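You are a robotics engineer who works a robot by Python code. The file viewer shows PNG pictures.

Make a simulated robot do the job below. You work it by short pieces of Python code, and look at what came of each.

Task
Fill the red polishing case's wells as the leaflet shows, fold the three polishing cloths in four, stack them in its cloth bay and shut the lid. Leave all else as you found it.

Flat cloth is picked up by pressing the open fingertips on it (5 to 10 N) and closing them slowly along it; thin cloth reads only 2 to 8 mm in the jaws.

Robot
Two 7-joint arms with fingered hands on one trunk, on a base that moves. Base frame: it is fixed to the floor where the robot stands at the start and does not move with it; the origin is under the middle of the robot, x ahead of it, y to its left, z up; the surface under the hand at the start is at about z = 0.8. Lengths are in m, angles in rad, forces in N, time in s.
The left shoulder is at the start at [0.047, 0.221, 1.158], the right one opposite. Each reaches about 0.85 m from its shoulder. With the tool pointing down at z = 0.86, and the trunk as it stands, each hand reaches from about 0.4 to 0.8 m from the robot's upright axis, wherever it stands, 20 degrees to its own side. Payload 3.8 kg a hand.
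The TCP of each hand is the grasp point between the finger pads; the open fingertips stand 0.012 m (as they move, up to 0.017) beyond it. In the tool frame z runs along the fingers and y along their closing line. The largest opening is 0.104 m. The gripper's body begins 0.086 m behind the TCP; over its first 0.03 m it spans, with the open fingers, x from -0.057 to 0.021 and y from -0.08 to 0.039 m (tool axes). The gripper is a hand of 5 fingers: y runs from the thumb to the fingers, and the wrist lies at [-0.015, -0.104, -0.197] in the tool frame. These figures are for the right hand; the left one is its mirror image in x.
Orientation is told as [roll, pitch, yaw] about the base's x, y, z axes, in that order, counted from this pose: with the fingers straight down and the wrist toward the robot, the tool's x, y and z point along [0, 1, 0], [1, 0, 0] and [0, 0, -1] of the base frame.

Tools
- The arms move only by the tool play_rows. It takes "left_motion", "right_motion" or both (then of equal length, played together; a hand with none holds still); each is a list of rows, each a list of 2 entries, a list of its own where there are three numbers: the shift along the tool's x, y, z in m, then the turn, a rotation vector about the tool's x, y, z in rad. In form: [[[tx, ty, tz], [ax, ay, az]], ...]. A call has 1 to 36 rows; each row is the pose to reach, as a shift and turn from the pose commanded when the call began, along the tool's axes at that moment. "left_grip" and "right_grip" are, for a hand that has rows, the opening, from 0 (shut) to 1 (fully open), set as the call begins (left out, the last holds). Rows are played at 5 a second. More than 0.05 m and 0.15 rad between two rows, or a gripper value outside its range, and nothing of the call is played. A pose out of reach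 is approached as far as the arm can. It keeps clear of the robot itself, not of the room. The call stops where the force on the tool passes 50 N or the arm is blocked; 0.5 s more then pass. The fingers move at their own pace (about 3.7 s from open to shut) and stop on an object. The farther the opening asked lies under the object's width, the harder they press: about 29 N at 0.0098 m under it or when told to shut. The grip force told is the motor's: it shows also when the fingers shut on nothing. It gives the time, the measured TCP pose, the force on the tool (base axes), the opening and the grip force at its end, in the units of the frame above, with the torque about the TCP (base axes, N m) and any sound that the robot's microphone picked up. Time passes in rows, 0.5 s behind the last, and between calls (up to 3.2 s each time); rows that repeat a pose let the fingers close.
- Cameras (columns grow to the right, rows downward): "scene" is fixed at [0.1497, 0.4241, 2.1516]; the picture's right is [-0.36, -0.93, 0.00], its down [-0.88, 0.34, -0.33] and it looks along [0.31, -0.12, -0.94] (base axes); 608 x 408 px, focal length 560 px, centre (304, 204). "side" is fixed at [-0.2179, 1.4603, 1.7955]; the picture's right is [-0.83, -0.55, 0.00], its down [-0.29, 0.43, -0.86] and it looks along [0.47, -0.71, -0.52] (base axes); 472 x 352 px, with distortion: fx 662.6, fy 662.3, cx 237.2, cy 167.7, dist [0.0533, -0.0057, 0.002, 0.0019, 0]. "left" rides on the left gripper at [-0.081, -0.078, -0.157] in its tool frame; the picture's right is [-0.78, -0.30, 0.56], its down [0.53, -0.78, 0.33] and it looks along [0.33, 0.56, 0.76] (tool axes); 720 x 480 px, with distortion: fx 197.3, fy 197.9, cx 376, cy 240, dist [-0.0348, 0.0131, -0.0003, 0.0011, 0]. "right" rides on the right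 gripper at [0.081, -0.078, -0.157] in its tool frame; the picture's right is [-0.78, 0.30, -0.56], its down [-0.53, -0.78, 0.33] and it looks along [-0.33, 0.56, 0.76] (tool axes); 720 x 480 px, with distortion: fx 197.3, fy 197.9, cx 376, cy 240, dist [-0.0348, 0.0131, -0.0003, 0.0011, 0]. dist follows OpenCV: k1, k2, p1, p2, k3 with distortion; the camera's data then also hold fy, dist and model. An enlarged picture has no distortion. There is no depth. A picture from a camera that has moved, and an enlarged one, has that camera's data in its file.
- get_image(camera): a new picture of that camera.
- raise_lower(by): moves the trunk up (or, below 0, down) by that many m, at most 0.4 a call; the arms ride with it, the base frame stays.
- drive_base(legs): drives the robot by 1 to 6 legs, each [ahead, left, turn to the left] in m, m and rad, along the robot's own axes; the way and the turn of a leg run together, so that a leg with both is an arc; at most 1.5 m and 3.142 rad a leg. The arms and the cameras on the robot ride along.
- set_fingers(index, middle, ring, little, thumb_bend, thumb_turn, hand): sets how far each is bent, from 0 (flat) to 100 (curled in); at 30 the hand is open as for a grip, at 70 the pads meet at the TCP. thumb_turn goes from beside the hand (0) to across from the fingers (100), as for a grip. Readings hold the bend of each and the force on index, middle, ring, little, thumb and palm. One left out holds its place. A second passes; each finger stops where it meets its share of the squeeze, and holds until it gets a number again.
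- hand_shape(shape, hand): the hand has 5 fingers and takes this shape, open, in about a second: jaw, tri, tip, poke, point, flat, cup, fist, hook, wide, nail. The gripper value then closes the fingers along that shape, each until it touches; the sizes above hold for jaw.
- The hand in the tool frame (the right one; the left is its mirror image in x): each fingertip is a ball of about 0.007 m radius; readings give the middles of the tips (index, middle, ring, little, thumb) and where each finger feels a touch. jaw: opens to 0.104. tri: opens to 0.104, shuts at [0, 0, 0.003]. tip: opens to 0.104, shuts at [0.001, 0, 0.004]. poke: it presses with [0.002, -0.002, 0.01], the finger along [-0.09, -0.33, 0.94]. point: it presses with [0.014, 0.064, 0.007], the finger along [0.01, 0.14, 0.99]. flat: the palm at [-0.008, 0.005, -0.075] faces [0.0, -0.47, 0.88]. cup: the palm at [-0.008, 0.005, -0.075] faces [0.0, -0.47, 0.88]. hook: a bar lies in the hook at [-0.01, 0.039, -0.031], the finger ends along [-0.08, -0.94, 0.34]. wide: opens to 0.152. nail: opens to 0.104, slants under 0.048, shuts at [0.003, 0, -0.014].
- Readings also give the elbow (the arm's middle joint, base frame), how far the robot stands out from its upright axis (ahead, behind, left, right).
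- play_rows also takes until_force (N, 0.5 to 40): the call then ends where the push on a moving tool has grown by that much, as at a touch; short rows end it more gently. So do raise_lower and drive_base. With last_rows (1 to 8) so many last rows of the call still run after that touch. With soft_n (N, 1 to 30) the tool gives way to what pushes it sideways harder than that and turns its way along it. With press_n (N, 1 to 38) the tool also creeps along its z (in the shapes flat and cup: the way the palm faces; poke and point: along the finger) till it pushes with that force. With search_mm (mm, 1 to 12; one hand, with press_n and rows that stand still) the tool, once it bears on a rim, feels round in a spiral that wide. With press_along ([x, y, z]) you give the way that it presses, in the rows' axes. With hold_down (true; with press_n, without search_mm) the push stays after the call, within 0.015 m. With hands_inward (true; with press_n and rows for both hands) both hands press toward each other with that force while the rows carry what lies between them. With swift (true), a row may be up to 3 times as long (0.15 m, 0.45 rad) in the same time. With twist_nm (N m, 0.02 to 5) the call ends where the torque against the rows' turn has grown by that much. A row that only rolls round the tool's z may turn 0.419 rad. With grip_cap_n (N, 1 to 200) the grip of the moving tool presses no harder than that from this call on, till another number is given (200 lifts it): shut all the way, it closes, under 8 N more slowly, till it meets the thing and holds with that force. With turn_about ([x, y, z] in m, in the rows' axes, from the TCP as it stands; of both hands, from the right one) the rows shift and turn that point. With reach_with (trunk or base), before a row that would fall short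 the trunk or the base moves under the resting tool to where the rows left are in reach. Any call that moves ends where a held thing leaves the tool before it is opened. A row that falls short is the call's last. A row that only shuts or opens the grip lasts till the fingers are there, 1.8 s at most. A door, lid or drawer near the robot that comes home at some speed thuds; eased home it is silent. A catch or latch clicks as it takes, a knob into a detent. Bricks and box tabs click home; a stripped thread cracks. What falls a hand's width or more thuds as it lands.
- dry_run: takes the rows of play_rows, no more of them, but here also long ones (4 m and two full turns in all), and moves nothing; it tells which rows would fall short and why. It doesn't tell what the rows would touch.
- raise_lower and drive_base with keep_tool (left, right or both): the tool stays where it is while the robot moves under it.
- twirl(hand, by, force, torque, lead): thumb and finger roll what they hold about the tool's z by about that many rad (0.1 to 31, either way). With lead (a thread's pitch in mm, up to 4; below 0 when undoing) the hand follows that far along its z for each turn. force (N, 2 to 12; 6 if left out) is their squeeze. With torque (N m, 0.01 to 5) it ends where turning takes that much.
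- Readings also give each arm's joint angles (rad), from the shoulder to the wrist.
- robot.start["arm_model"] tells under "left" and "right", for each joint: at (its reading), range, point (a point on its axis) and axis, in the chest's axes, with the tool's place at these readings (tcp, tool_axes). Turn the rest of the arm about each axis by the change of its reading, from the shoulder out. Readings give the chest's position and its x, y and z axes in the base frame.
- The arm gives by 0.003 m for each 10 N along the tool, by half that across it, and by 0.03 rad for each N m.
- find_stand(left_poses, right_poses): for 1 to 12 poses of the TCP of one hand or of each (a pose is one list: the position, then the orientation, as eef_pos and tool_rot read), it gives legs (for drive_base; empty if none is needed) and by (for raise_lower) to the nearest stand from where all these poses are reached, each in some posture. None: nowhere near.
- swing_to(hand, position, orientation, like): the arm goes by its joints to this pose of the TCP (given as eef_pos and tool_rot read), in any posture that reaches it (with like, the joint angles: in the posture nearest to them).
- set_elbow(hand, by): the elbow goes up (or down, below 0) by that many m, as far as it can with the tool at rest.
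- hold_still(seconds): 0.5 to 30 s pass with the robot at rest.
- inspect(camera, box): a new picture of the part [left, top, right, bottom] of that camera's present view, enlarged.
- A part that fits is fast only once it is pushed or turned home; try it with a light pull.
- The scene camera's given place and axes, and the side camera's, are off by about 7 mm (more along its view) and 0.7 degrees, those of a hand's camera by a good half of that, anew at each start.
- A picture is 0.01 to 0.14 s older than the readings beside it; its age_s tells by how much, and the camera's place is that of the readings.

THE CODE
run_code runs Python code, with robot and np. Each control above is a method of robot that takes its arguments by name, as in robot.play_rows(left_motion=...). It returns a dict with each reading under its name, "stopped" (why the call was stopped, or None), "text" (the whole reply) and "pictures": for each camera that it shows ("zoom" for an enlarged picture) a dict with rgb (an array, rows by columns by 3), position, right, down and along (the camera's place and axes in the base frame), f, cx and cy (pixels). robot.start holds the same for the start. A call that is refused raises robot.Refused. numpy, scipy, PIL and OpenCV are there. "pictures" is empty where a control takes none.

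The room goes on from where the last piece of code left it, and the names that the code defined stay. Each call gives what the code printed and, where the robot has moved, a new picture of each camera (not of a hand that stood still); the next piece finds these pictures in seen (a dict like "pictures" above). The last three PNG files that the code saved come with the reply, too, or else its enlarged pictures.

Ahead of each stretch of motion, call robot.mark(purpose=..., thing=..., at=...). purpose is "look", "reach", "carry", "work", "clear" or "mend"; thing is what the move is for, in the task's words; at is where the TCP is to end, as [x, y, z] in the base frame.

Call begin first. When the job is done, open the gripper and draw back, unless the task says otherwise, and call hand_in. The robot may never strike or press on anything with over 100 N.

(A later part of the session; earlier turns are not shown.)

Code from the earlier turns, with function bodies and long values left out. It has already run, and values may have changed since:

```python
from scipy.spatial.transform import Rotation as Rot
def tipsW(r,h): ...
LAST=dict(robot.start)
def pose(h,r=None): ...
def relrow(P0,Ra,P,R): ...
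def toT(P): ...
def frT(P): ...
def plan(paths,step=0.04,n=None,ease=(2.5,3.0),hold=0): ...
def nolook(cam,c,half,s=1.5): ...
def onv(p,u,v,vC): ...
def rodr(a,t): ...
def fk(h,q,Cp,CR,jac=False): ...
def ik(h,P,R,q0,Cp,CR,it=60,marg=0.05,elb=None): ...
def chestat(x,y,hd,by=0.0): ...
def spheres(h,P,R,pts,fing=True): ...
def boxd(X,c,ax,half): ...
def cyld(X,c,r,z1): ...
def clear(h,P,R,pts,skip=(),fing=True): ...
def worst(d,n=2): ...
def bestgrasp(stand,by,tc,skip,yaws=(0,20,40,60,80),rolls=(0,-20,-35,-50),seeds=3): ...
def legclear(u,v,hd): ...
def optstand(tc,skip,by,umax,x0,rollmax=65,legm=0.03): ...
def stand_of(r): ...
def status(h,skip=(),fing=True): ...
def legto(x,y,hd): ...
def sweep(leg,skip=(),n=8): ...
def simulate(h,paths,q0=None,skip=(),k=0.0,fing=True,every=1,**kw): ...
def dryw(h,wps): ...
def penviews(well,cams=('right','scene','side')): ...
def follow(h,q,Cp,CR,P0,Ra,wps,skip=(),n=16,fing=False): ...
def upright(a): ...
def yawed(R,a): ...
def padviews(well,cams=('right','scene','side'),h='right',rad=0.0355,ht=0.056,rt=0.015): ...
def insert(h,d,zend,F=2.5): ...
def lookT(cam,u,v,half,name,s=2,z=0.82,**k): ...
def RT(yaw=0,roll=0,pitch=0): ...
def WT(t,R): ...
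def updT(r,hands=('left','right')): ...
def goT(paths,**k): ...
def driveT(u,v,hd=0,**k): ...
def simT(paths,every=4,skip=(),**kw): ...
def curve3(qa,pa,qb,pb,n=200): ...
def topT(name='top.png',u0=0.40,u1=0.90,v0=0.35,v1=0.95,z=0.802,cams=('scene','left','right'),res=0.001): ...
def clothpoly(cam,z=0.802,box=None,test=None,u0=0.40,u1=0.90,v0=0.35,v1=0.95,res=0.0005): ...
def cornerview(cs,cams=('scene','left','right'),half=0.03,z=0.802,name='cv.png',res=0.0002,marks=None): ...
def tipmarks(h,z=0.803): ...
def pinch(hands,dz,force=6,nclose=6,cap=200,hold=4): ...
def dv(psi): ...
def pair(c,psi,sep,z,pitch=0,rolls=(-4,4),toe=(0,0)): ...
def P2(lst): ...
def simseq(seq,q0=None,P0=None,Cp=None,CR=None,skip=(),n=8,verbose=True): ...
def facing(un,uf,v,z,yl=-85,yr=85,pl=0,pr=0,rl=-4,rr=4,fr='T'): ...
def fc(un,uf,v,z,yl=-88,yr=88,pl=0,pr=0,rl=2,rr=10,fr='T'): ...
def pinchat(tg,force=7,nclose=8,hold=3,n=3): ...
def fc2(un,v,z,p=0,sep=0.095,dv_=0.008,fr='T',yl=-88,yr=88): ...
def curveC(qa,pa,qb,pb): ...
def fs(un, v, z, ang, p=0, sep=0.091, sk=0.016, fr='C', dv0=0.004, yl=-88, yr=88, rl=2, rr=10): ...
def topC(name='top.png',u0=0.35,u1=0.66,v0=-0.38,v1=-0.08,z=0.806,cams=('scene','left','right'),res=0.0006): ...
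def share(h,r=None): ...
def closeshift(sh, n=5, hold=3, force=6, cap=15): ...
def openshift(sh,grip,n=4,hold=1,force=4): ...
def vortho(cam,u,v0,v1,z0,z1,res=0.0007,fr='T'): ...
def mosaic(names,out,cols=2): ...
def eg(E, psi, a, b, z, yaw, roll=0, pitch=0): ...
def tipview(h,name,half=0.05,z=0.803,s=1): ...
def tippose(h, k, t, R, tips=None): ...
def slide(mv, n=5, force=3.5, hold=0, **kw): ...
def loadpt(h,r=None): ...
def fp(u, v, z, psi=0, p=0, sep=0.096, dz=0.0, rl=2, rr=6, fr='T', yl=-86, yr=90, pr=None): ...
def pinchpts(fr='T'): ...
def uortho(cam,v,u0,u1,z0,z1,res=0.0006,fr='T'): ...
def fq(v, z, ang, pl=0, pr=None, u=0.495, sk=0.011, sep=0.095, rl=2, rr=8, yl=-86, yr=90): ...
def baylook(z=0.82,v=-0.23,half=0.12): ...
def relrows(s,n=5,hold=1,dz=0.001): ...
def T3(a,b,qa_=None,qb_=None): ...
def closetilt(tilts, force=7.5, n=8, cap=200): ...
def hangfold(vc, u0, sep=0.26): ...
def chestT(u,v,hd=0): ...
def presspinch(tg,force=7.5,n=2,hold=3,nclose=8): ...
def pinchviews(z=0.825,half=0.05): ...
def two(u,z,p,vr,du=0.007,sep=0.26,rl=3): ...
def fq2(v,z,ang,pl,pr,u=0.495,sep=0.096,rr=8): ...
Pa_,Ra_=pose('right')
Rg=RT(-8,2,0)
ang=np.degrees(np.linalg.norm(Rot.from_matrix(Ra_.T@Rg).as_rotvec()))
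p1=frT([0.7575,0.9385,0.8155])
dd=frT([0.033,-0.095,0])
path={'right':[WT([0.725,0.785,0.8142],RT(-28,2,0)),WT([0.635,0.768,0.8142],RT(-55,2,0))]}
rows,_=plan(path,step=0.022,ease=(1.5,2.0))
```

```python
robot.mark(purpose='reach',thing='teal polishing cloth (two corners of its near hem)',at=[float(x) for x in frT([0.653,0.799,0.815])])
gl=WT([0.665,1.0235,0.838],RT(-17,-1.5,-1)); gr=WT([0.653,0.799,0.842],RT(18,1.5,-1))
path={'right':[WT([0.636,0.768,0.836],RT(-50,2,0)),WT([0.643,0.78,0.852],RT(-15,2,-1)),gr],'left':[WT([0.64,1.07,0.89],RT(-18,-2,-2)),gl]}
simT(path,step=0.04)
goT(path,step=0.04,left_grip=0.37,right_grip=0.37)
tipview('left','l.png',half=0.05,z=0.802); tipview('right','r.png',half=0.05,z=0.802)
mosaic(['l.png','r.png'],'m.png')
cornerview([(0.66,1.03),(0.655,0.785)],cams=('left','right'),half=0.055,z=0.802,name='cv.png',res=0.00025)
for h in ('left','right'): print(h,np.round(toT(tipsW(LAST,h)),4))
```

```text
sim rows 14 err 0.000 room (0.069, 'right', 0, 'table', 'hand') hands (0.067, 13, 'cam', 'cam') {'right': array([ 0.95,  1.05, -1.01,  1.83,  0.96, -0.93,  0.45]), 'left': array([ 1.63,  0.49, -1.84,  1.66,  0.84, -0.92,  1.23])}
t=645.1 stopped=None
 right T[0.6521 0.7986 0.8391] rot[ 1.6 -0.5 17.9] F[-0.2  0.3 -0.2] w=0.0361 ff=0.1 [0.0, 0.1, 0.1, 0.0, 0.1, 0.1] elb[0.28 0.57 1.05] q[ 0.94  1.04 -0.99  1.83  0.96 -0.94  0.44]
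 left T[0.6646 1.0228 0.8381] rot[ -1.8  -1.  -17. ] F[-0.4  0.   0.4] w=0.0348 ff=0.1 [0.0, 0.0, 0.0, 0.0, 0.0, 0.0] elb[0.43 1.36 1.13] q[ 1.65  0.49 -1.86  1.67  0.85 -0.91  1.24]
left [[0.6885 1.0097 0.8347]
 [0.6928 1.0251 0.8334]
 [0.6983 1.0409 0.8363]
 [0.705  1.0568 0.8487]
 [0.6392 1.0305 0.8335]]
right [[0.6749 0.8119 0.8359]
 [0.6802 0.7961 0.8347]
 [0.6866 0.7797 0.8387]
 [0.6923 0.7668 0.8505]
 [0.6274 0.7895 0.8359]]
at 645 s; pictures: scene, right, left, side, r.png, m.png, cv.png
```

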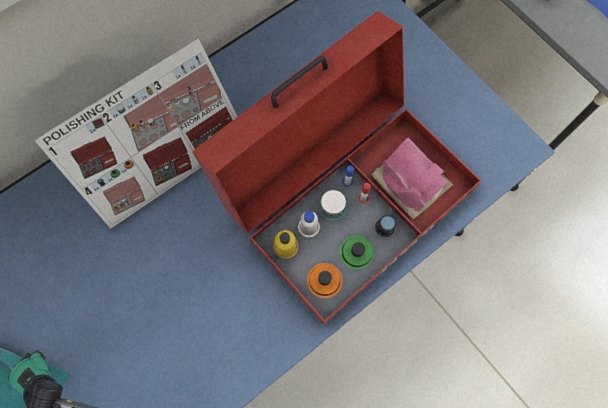

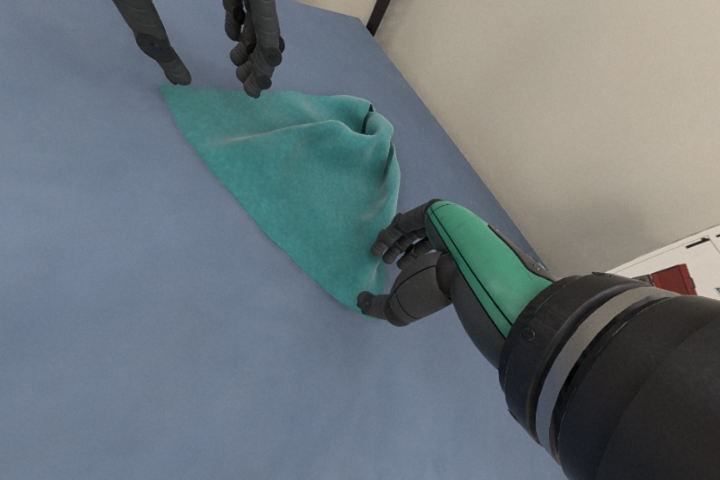

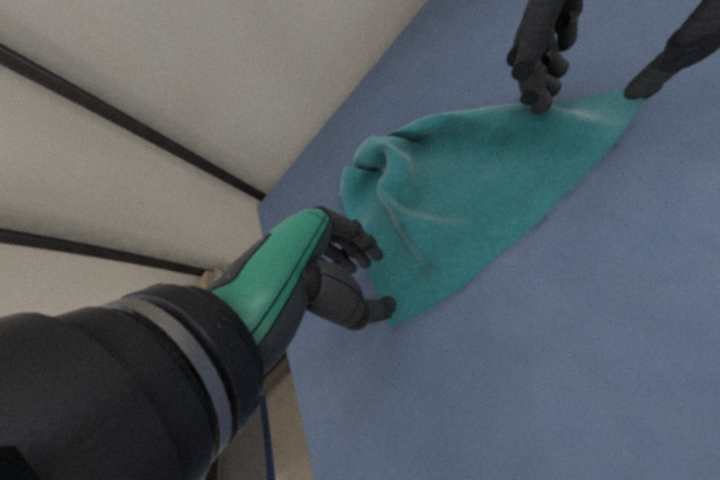

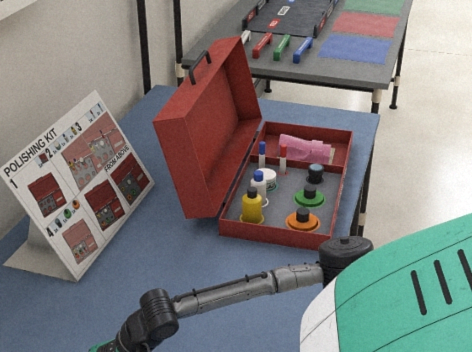

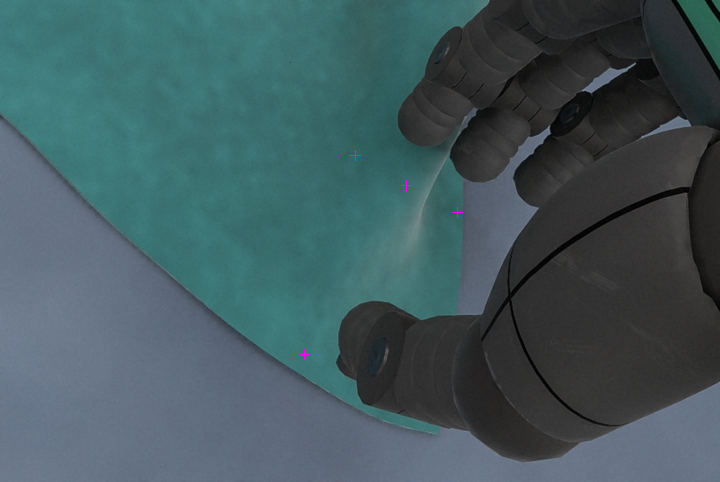

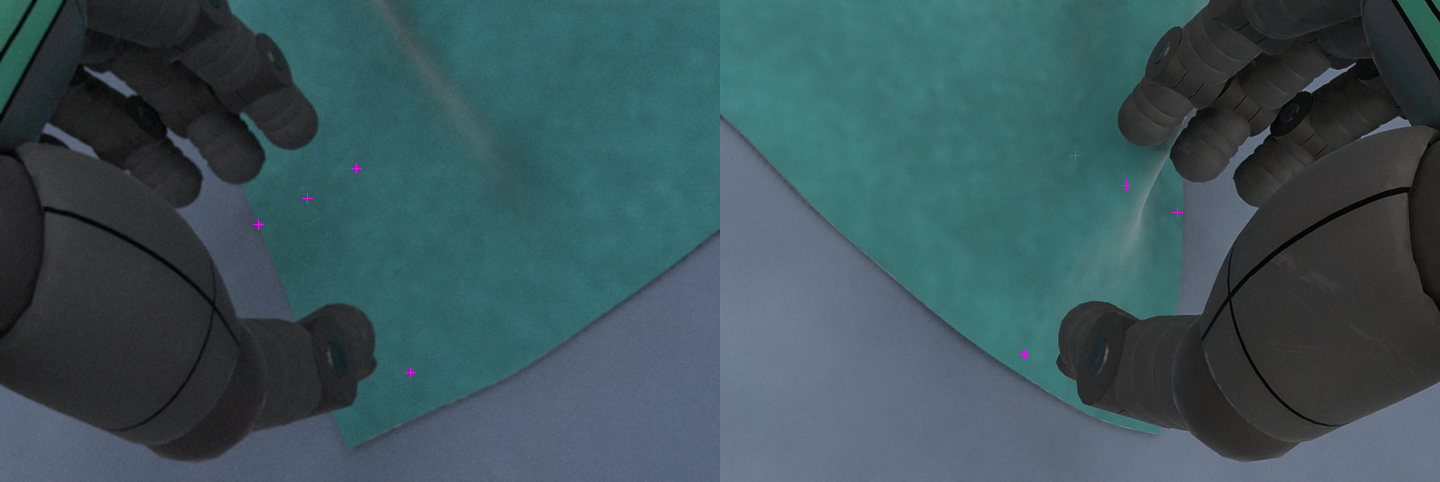

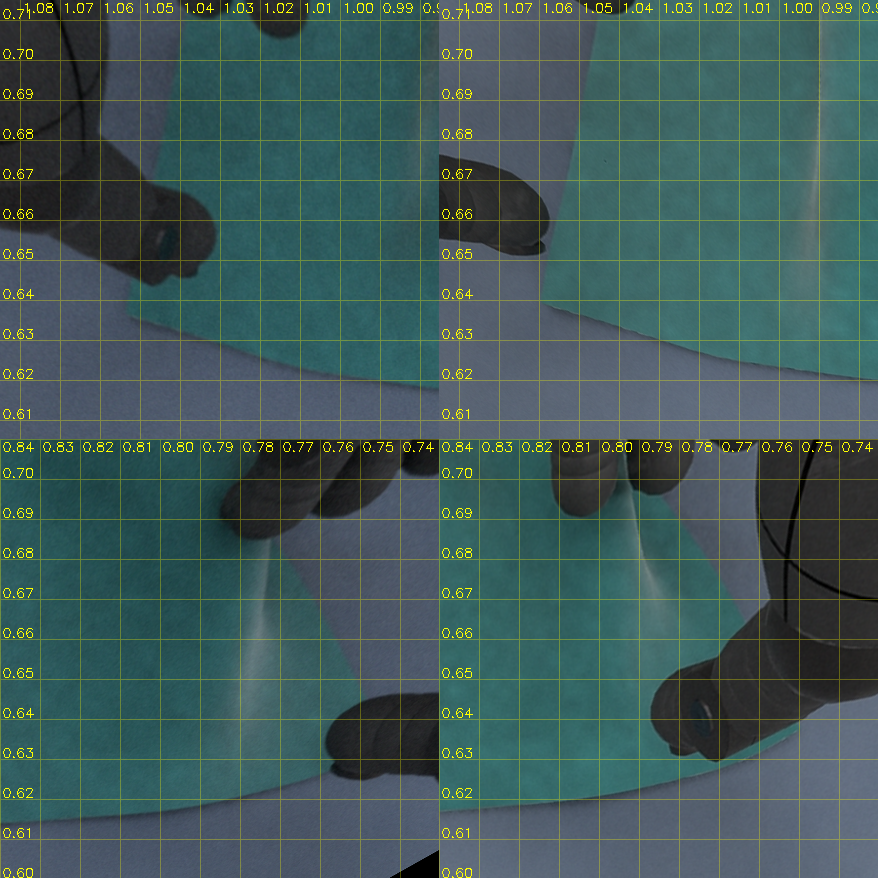

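```python
gl=WT([0.6628,1.0215,0.8165],RT(-17,-1.5,-1)); gr=WT([0.657,0.7968,0.8165],RT(18,1.0,-1))
presspinch({'left':gl,'right':gr},force=7.5,n=3,hold=3,nclose=8)
pinchviews(z=0.815,half=0.05)
```

```text
t=646.7 stopped=None
 left T[0.6633 1.0218 0.814 ] rot[ -1.2  -1.  -17.1] F[0.1 1.2 6.2] w=0.0382 ff=0.0 [0.0, 0.0, 0.1, 0.0, 0.0, 0.0] elb[0.43 1.35 1.12] q[ 1.6   0.46 -1.86  1.63  0.79 -0.9   1.25]
 right T[0.6573 0.7981 0.8141] rot[ 0.8 -1.  17.9] F[-1.3  0.2  8. ] w=0.0378 ff=0.0 [0.1, 0.1, 0.1, 0.1, 0.1, 0.1] elb[0.28 0.57 1.04] q[ 0.9   1.   -1.01  1.78  0.9  -0.89  0.44]
  * left_mean force: [-0.71, 0.84, 9.63]
  * right_mean force: [-1.09, -0.05, 6.18]
left Fz 6.2  load at x -0.0006 y -0.0207  finger share 0.12
right Fz 8.0  load at x -0.0013 y -0.0334  finger share -0.09
{'left': (0.6685029799049268, -0.23149702009507322), 'right': (0.924, 0.02400000000000002)}
t=648.8 stopped=None
 left T[0.6634 1.0207 0.8148] rot[ -1.4  -1.6 -17. ] F[-0.4  0.   7.2] w=0.0000 ff=29.2 [0.0, 0.1, 0.1, 0.1, 0.1, 0.1] elb[0.43 1.35 1.12] q[ 1.59  0.47 -1.86  1.64  0.78 -0.9   1.26]
 right T[0.6576 0.7967 0.8147] rot[ 0.9 -1.1 18. ] F[0.9 0.1 7.2] w=0.0000 ff=28.8 [0.0, 0.0, 0.0, 0.0, 0.1, 0.1] elb[0.28 0.57 1.04] q[ 0.9   1.01 -1.    1.78  0.91 -0.89  0.44]
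  * left_mean force: [0.24, -0.55, 7.23]
  * right_mean force: [-0.9, -0.26, 7.98]
left [[-0.0058, 0.0027, 0.004], [0.0132, 0.003, 0.0035], [0.0275, 0.0003, 0.0012], [0.043, 0.0024, -0.0123], [-0.0001, -0.0111, 0.0037]] gap 0.0138
right [[0.0058, 0.0025, 0.004], [-0.0086, 0.0043, 0.0047], [-0.0274, 0.0, 0.0011], [-0.0422, 0.0025, -0.0127], [0.0014, -0.0099, 0.0041]] gap 0.0124
at 650 s; pictures: scene, right, left, side, r2.png, l2.png, m.png
```

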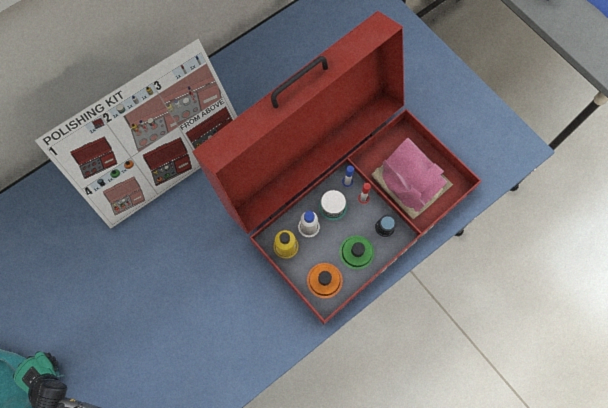

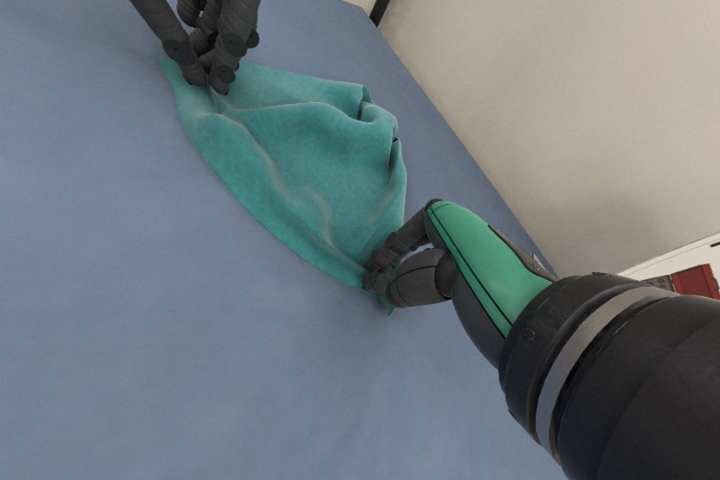

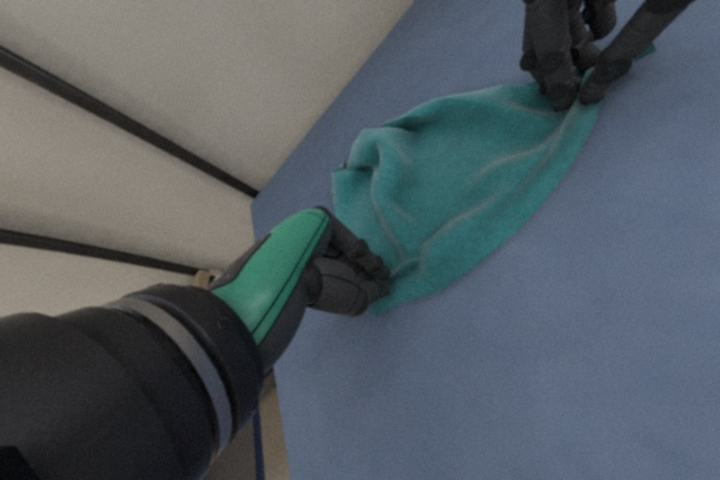

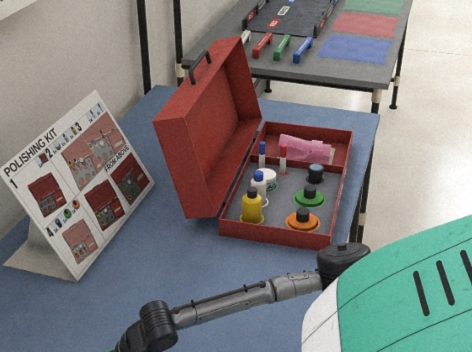

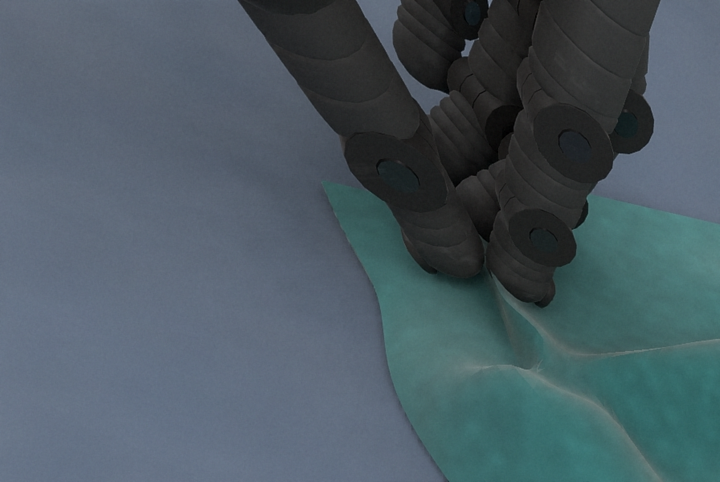

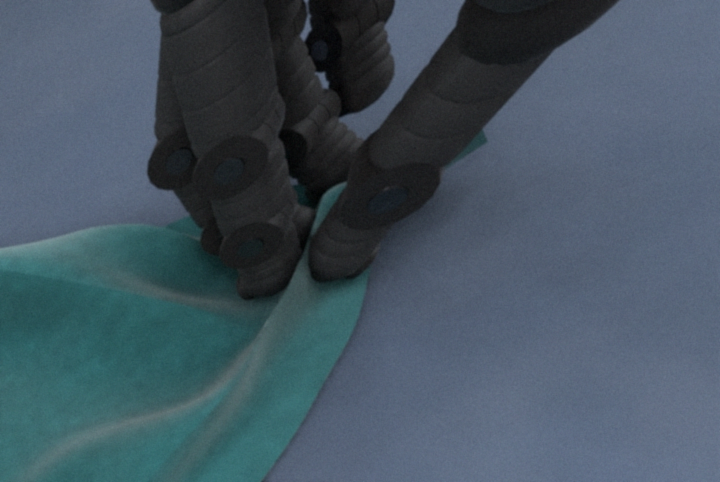

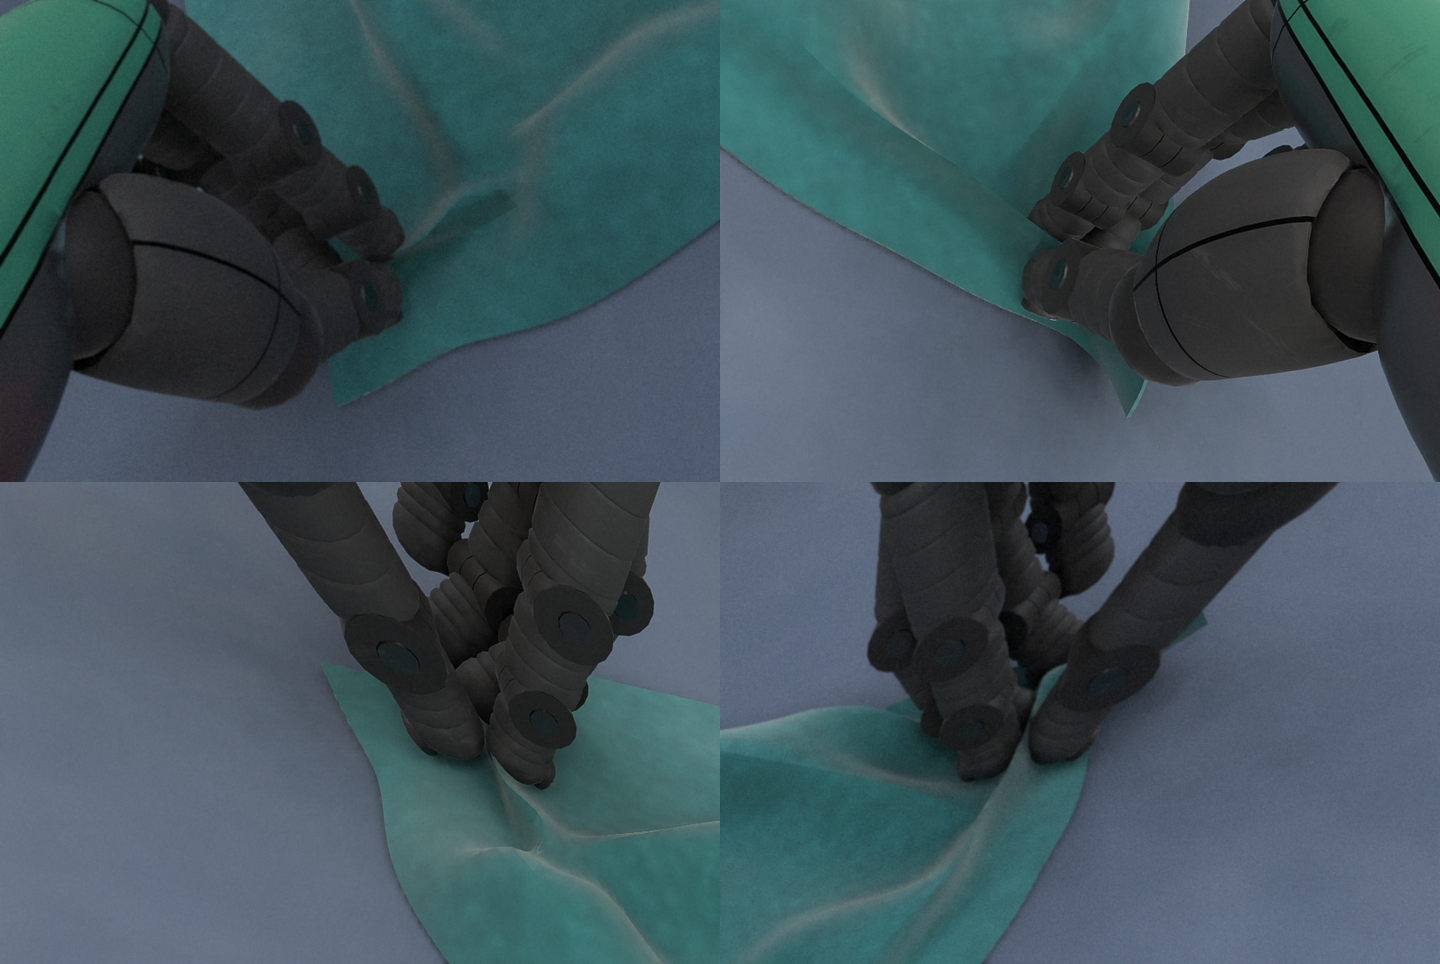

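```python
robot.mark(purpose='carry',thing='teal polishing cloth (hang it by its hem)',at=[float(x) for x in frT([0.555,0.80,1.125])])
def tw(u,z,p,vc,sep=0.234,du=0.0,yl=-6,yr=7,rl=3): return (WT([u+du,vc+sep/2,z],RT(yl,-rl,p)),WT([u,vc-sep/2,z],RT(yr,rl,p)))
path=[tw(0.659,0.85,-1,0.909,0.226,0.004,-15,16,2),tw(0.64,0.925,-2,0.912,0.232,0.0,-9,10)]
simT(P2(path),step=0.03)
goT(P2(path),step=0.03,hold=1)
for h in ('left','right'): print(h,LAST[h+'_fingertips'])
pinchviews(z=0.91,half=0.05)
```

```text
sim rows 7 err 0.000 room (0.07, 'left', 0, 'table', 'hand') hands (0.056, 5, 'cam', 'cam') {'left': array([ 1.77,  0.56, -1.75,  1.86,  0.92, -1.15,  1.37]), 'right': array([ 1.01,  1.11, -0.9 ,  1.99,  0.98, -1.13,  0.64])}
t=651.2 stopped=stopped in row 3 (right hand): the force on the tool passed its limit at 65 N (the readings are from after the stop); the commanded pose is now the measured one
 left T[0.6642 1.0215 0.8191] rot[ -1.3  -1.3 -16.7] F[-0.3  0.1  0.6] w=0.0000 ff=29.1 [0.0, 0.0, 0.1, 0.0, 0.1, 0.1] elb[0.43 1.35 1.12] q[ 1.59  0.48 -1.84  1.65  0.78 -0.92  1.25]
 right T[0.6578 0.7968 0.8175] rot[ 1.  -1.1 17.5] F[ 34.4   3.8 -11.4] w=0.0000 ff=28.6 [0.0, 0.0, 0.0, 0.1, 0.0, 0.1] elb[0.28 0.57 1.04] q[ 0.9   1.01 -1.    1.79  0.9  -0.9   0.45]
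  * stops so far: 1, the hardest at 65 N
left [[-0.0073, 0.0025, 0.0033], [0.0132, 0.003, 0.0035], [0.0275, 0.0003, 0.0012], [0.043, 0.0024, -0.0123], [0.0001, -0.0097, 0.0035]]
right [[0.0065, 0.0037, 0.0044], [-0.0095, 0.0047, 0.0059], [-0.0279, -0.0007, 0.0004], [-0.0422, 0.0025, -0.0127], [0.001, -0.0087, 0.0035]]
at 652 s; hardest force stop 65 N; pictures: scene, right, left, side, r2.png, l2.png, m.png
```

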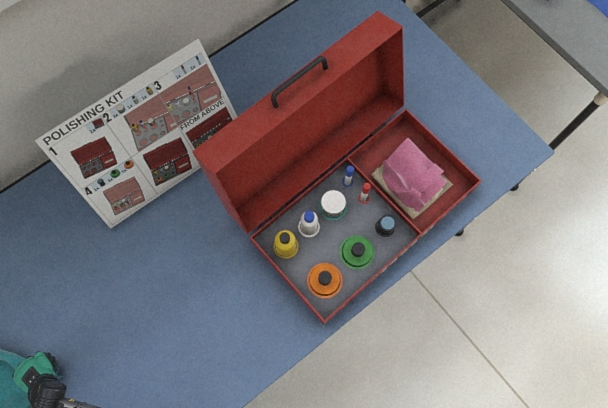

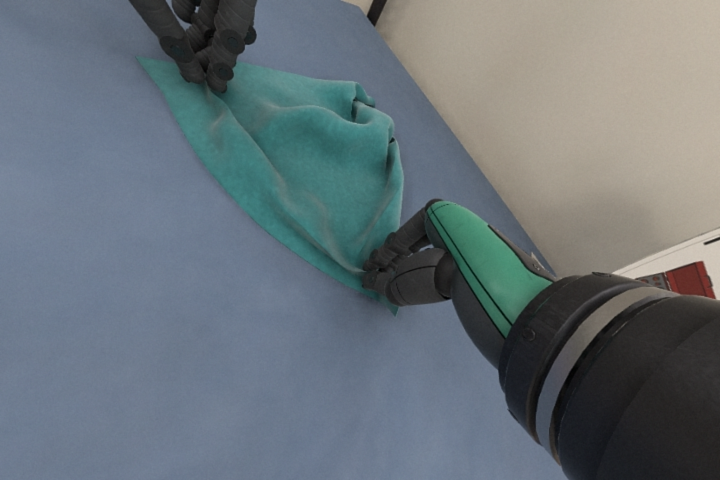

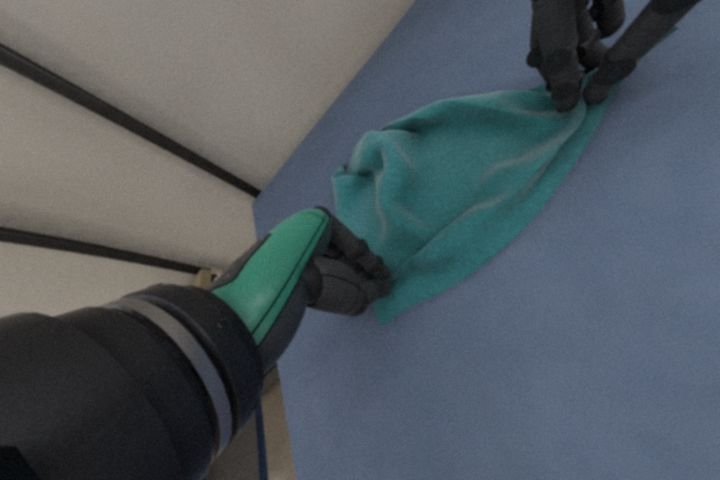

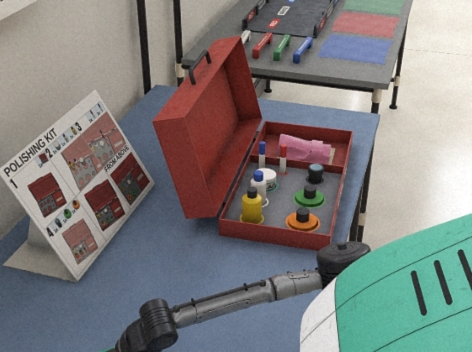

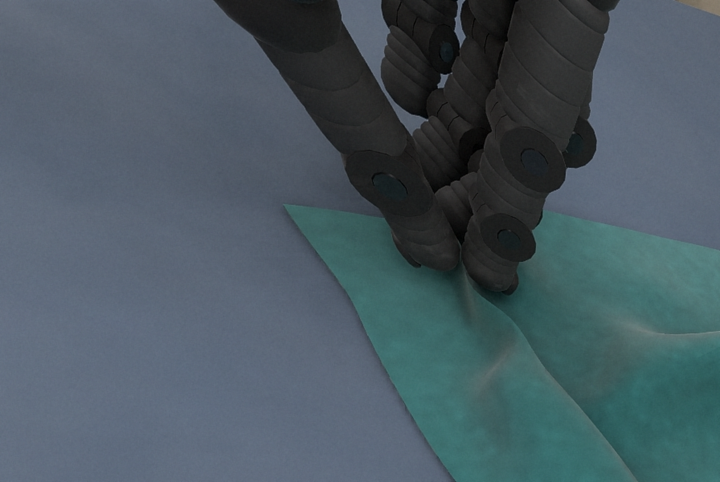

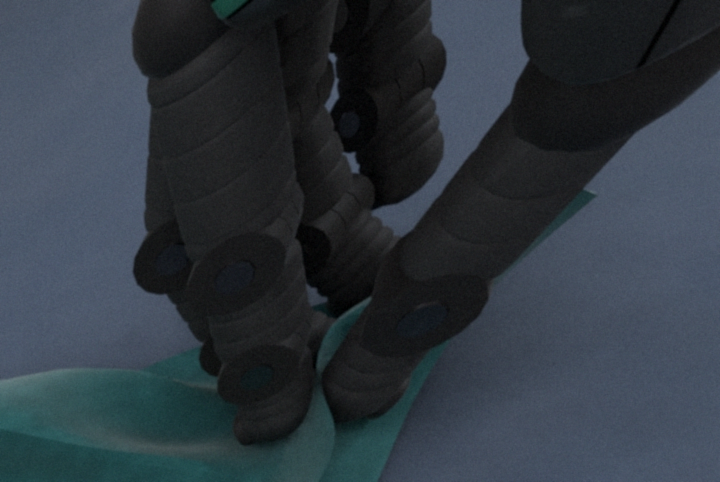

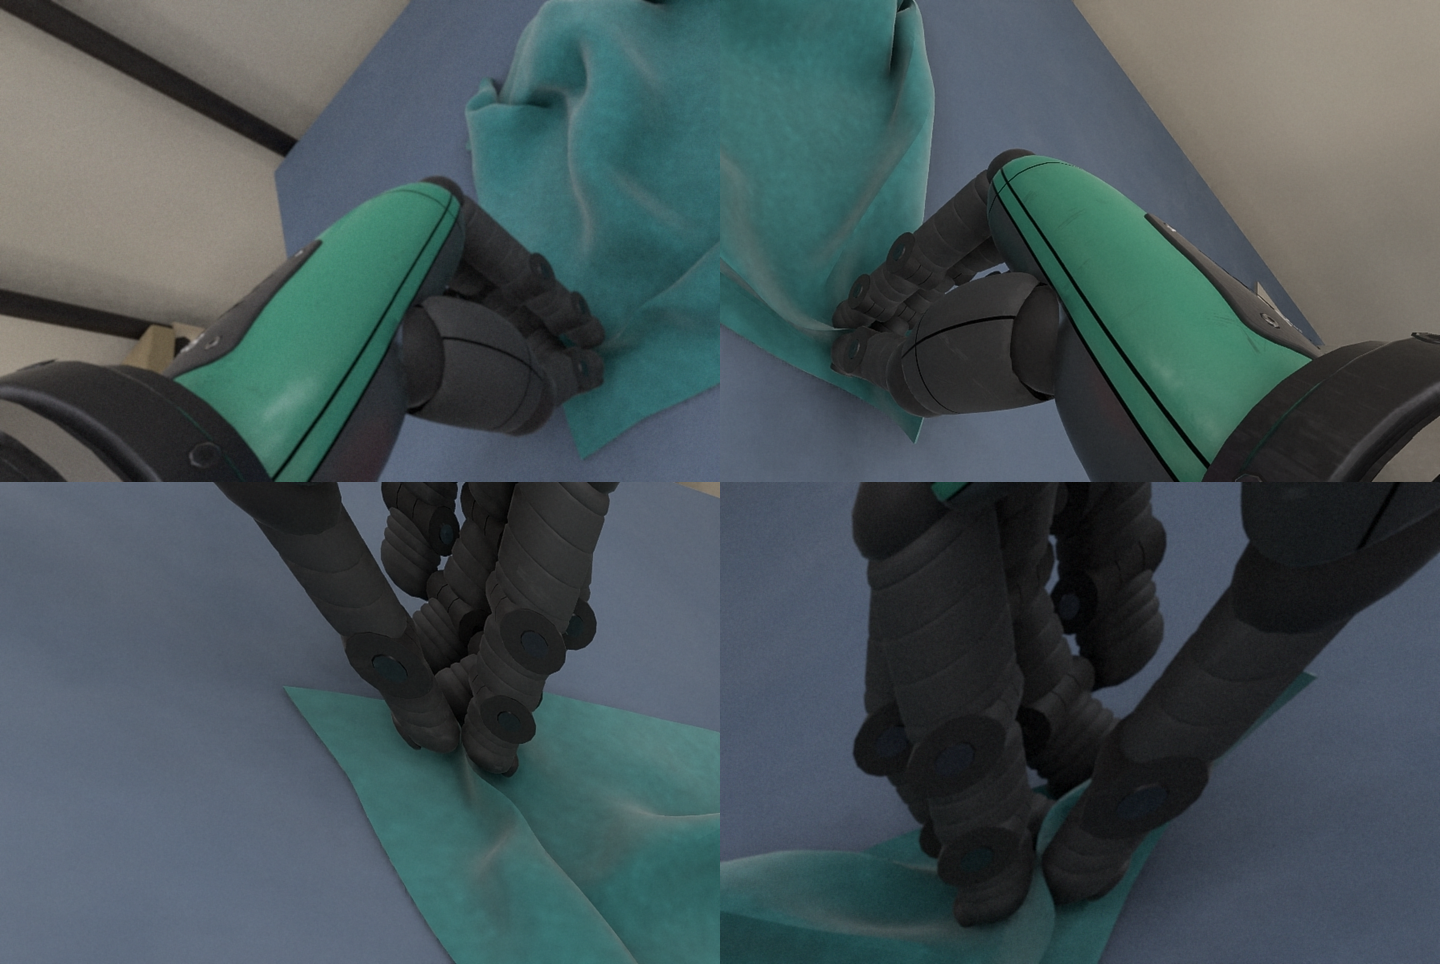

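```python
print(LAST['text'][:2500] if 'text' in LAST else '')
r=robot.get_image(camera='right'); print([k for k in r if 'force' in k or 'torque' in k])
for k in r:
    if k.startswith('right') and ('force' in k or 'torque' in k or 'touch' in k): print(k,r[k])
lookT('right',0.68,0.80,0.05,'r.png',s=1,z=0.805); lookT('left',0.68,0.80,0.05,'l.png',s=1,z=0.805); lookT('scene',0.68,0.80,0.09,'c.png',s=1.18,z=0.805)
mosaic(['l.png','r.png','c.png'],'m.png')
```

```text
t: 651.2
left_eef_pos: [0.3477, 1.1678, 0.8191]
left_tool_rot: [-0.022, -0.022, -0.004]
left_wrist_force: [-0.3, 0.0, 0.6]
left_wrist_torque: [-0.02, -0.01, 0.02]
left_gripper_width: 0.0
left_finger_force: 29.1
left_shape: jaw
left_bend: [70.0, 71.0, 72.0, 72.0, 69.0, 100.0]
left_finger forces: [0.0, 0.0, 0.1, 0.0, 0.1, 0.1]
left_fingertips: [[-0.0073, 0.0025, 0.0033], [0.0132, 0.003, 0.0035], [0.0275, 0.0003, 0.0012], [0.043, 0.0024, -0.0123], [0.0001, -0.0097, 0.0035]]
left_joint angles: [1.59, 0.475, -1.838, 1.646, 0.785, -0.918, 1.25]
left_elbow: [0.029, 1.4201, 1.118]
right_eef_pos: [0.4052, 0.9505, 0.8175]
right_tool_rot: [0.018, -0.019, 0.593]
right_wrist_force: [31.9, 13.4, -11.4]
right_wrist_torque: [-0.16, 0.2, -0.08]
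right_gripper_width: 0.0
right_finger_force: 28.6
right_shape: jaw
right_bend: [68.0, 70.0, 72.0, 72.0, 70.0, 100.0]
right_finger forces: [0.0, 0.0, 0.0, 0.1, 0.0, 0.1]
right_fingertips: [[0.0065, 0.0037, 0.0044], [-0.0095, 0.0047, 0.0059], [-0.0279, -0.0007, 0.0004], [-0.0422, 0.0025, -0.0127], [0.001, -0.0087, 0.0035]]
right_joint angles: [0.902, 1.014, -1.0, 1.787, 0.902, -0.895, 0.449]
right_elbow: [0.1112, 0.627, 1.0418]
left joints allow a turn about the tool's z of: [0.524, -2.094]
right joints allow a turn about the tool's z of: [2.793, -2.793]
trunk travel left (down, up): [-0.233, 0.223]
robot x, y, heading: [-0.1863, 1.0168, 0.276]
stands out: [0.61, 0.38, 0.4, 0.53]
chest position: [-0.1793, 1.0185, 1.1613]
chest axes: [[0.9541, 0.2691, -0.1315], [-0.2715, 0.9625, 0.0002], [0.1267, 0.0355, 0.9913]]
stops so far: 1, the hardest at 65 N
stopped in row 3 (right hand): the force on the tool passed its limit at 65 N (the readings are from after the stop); the commanded pose is now the measured one
[]
at 652 s; pictures: l.png, c.png, m.png
```

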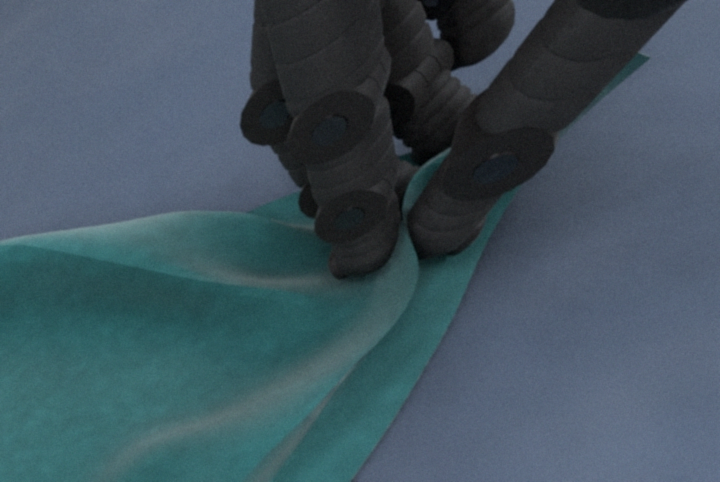

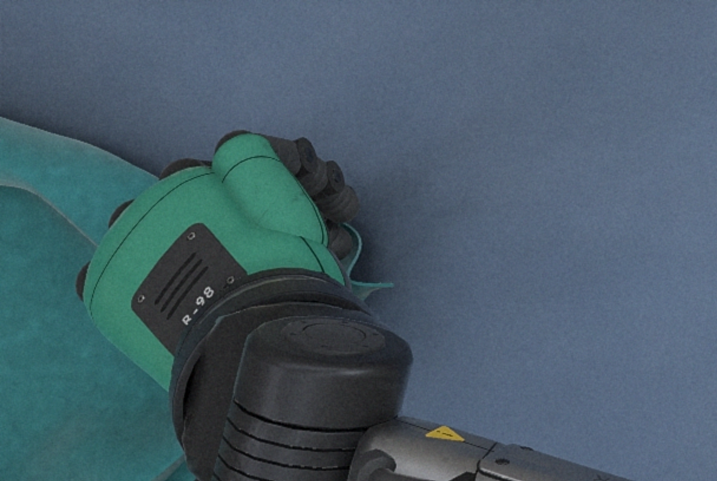

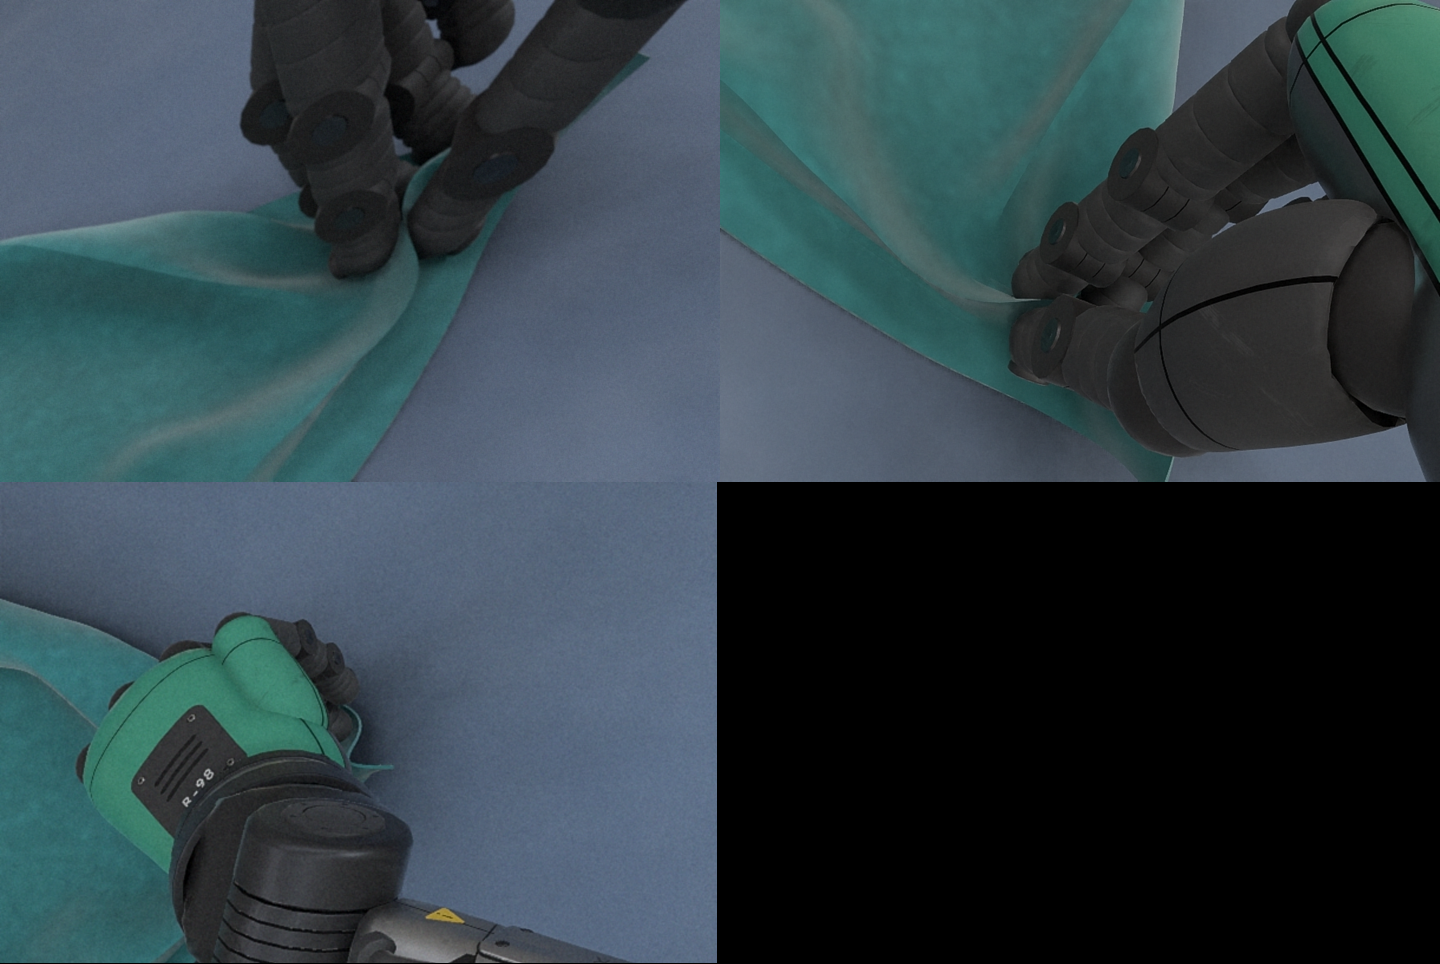

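```python
r=robot.hold_still(seconds=0.6); updT(r)
print(r['right_fingertips'],r['right_wrist_torque'],r['right_bend'])
```

```text
t=652.6 stopped=None
 left T[0.6638 1.0216 0.819 ] rot[ -1.3  -1.3 -16.7] F[-0.4  0.1  0.7] w=0.0000 ff=28.9 [0.0, 0.0, 0.0, 0.1, 0.0, 0.0] elb[0.43 1.35 1.12] q[ 1.59  0.48 -1.84  1.65  0.78 -0.92  1.25]
 right T[0.6576 0.7968 0.8178] rot[ 0.9 -1.2 17.5] F[-0.   0.3  0. ] w=0.0000 ff=29.1 [0.0, 0.0, 0.0, 0.1, 0.0, 0.0] elb[0.28 0.57 1.04] q[ 0.9   1.01 -1.    1.79  0.9  -0.9   0.45]
  * left_mean force: [-0.37, 0.04, 0.61]
  * right_mean force: [-0.1, 0.3, -0.03]
  * stops so far: 1, the hardest at 65 N
[[0.0065, 0.0037, 0.0044], [-0.0103, 0.0028, 0.0053], [-0.0279, -0.0007, 0.0004], [-0.0422, 0.0025, -0.0127], [0.0018, -0.007, 0.0034]] [-0.05, -0.01, -0.04] [68.0, 71.0, 72.0, 72.0, 70.0, 100.0]
at 653 s; pictures: scene, side
```

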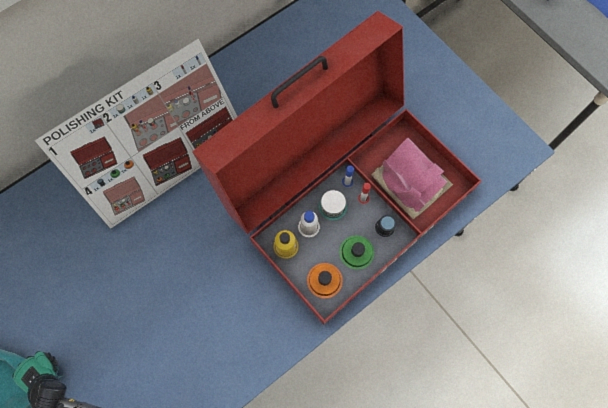

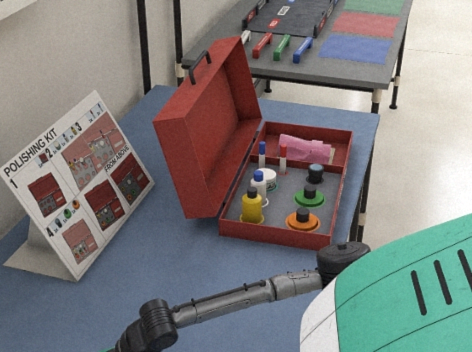

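```python
path=[tw(0.658,0.853,-1,0.909,0.226,0.005,-15,16,2)]
goT(P2(path),step=0.008,hold=0,until_force=12)
for h in ('left','right'): print(h,LAST[h+'_fingertips'])
pinchviews(z=0.84,half=0.055)
```

```text
t=654.9 stopped=None
 left T[0.6634 1.0221 0.8535] rot[ -2.3  -1.  -15.1] F[-0.4  0.2  0.4] w=0.0000 ff=29.0 [0.0, 0.0, 0.0, 0.0, 0.0, 0.0] elb[0.43 1.36 1.13] q[ 1.63  0.5  -1.79  1.69  0.85 -0.98  1.23]
 right T[0.6583 0.7961 0.8535] rot[ 2.  -0.8 16. ] F[-0.2  0.2 -0.2] w=0.0000 ff=28.9 [0.1, 0.0, 0.1, 0.0, 0.1, 0.0] elb[0.29 0.57 1.05] q[ 0.94  1.03 -0.96  1.83  0.96 -0.98  0.47]
  * stops so far: 1, the hardest at 65 N
left [[-0.0073, 0.0025, 0.0033], [0.0128, 0.0024, 0.004], [0.0275, 0.0003, 0.0012], [0.043, 0.0024, -0.0123], [0.0001, -0.0097, 0.0035]]
right [[0.0065, 0.0037, 0.0044], [-0.0103, 0.0028, 0.0053], [-0.0279, -0.0007, 0.0004], [-0.0422, 0.0025, -0.0127], [0.0018, -0.007, 0.0034]]
at 656 s; pictures: scene, right, left, side, r2.png, l2.png, m.png
```

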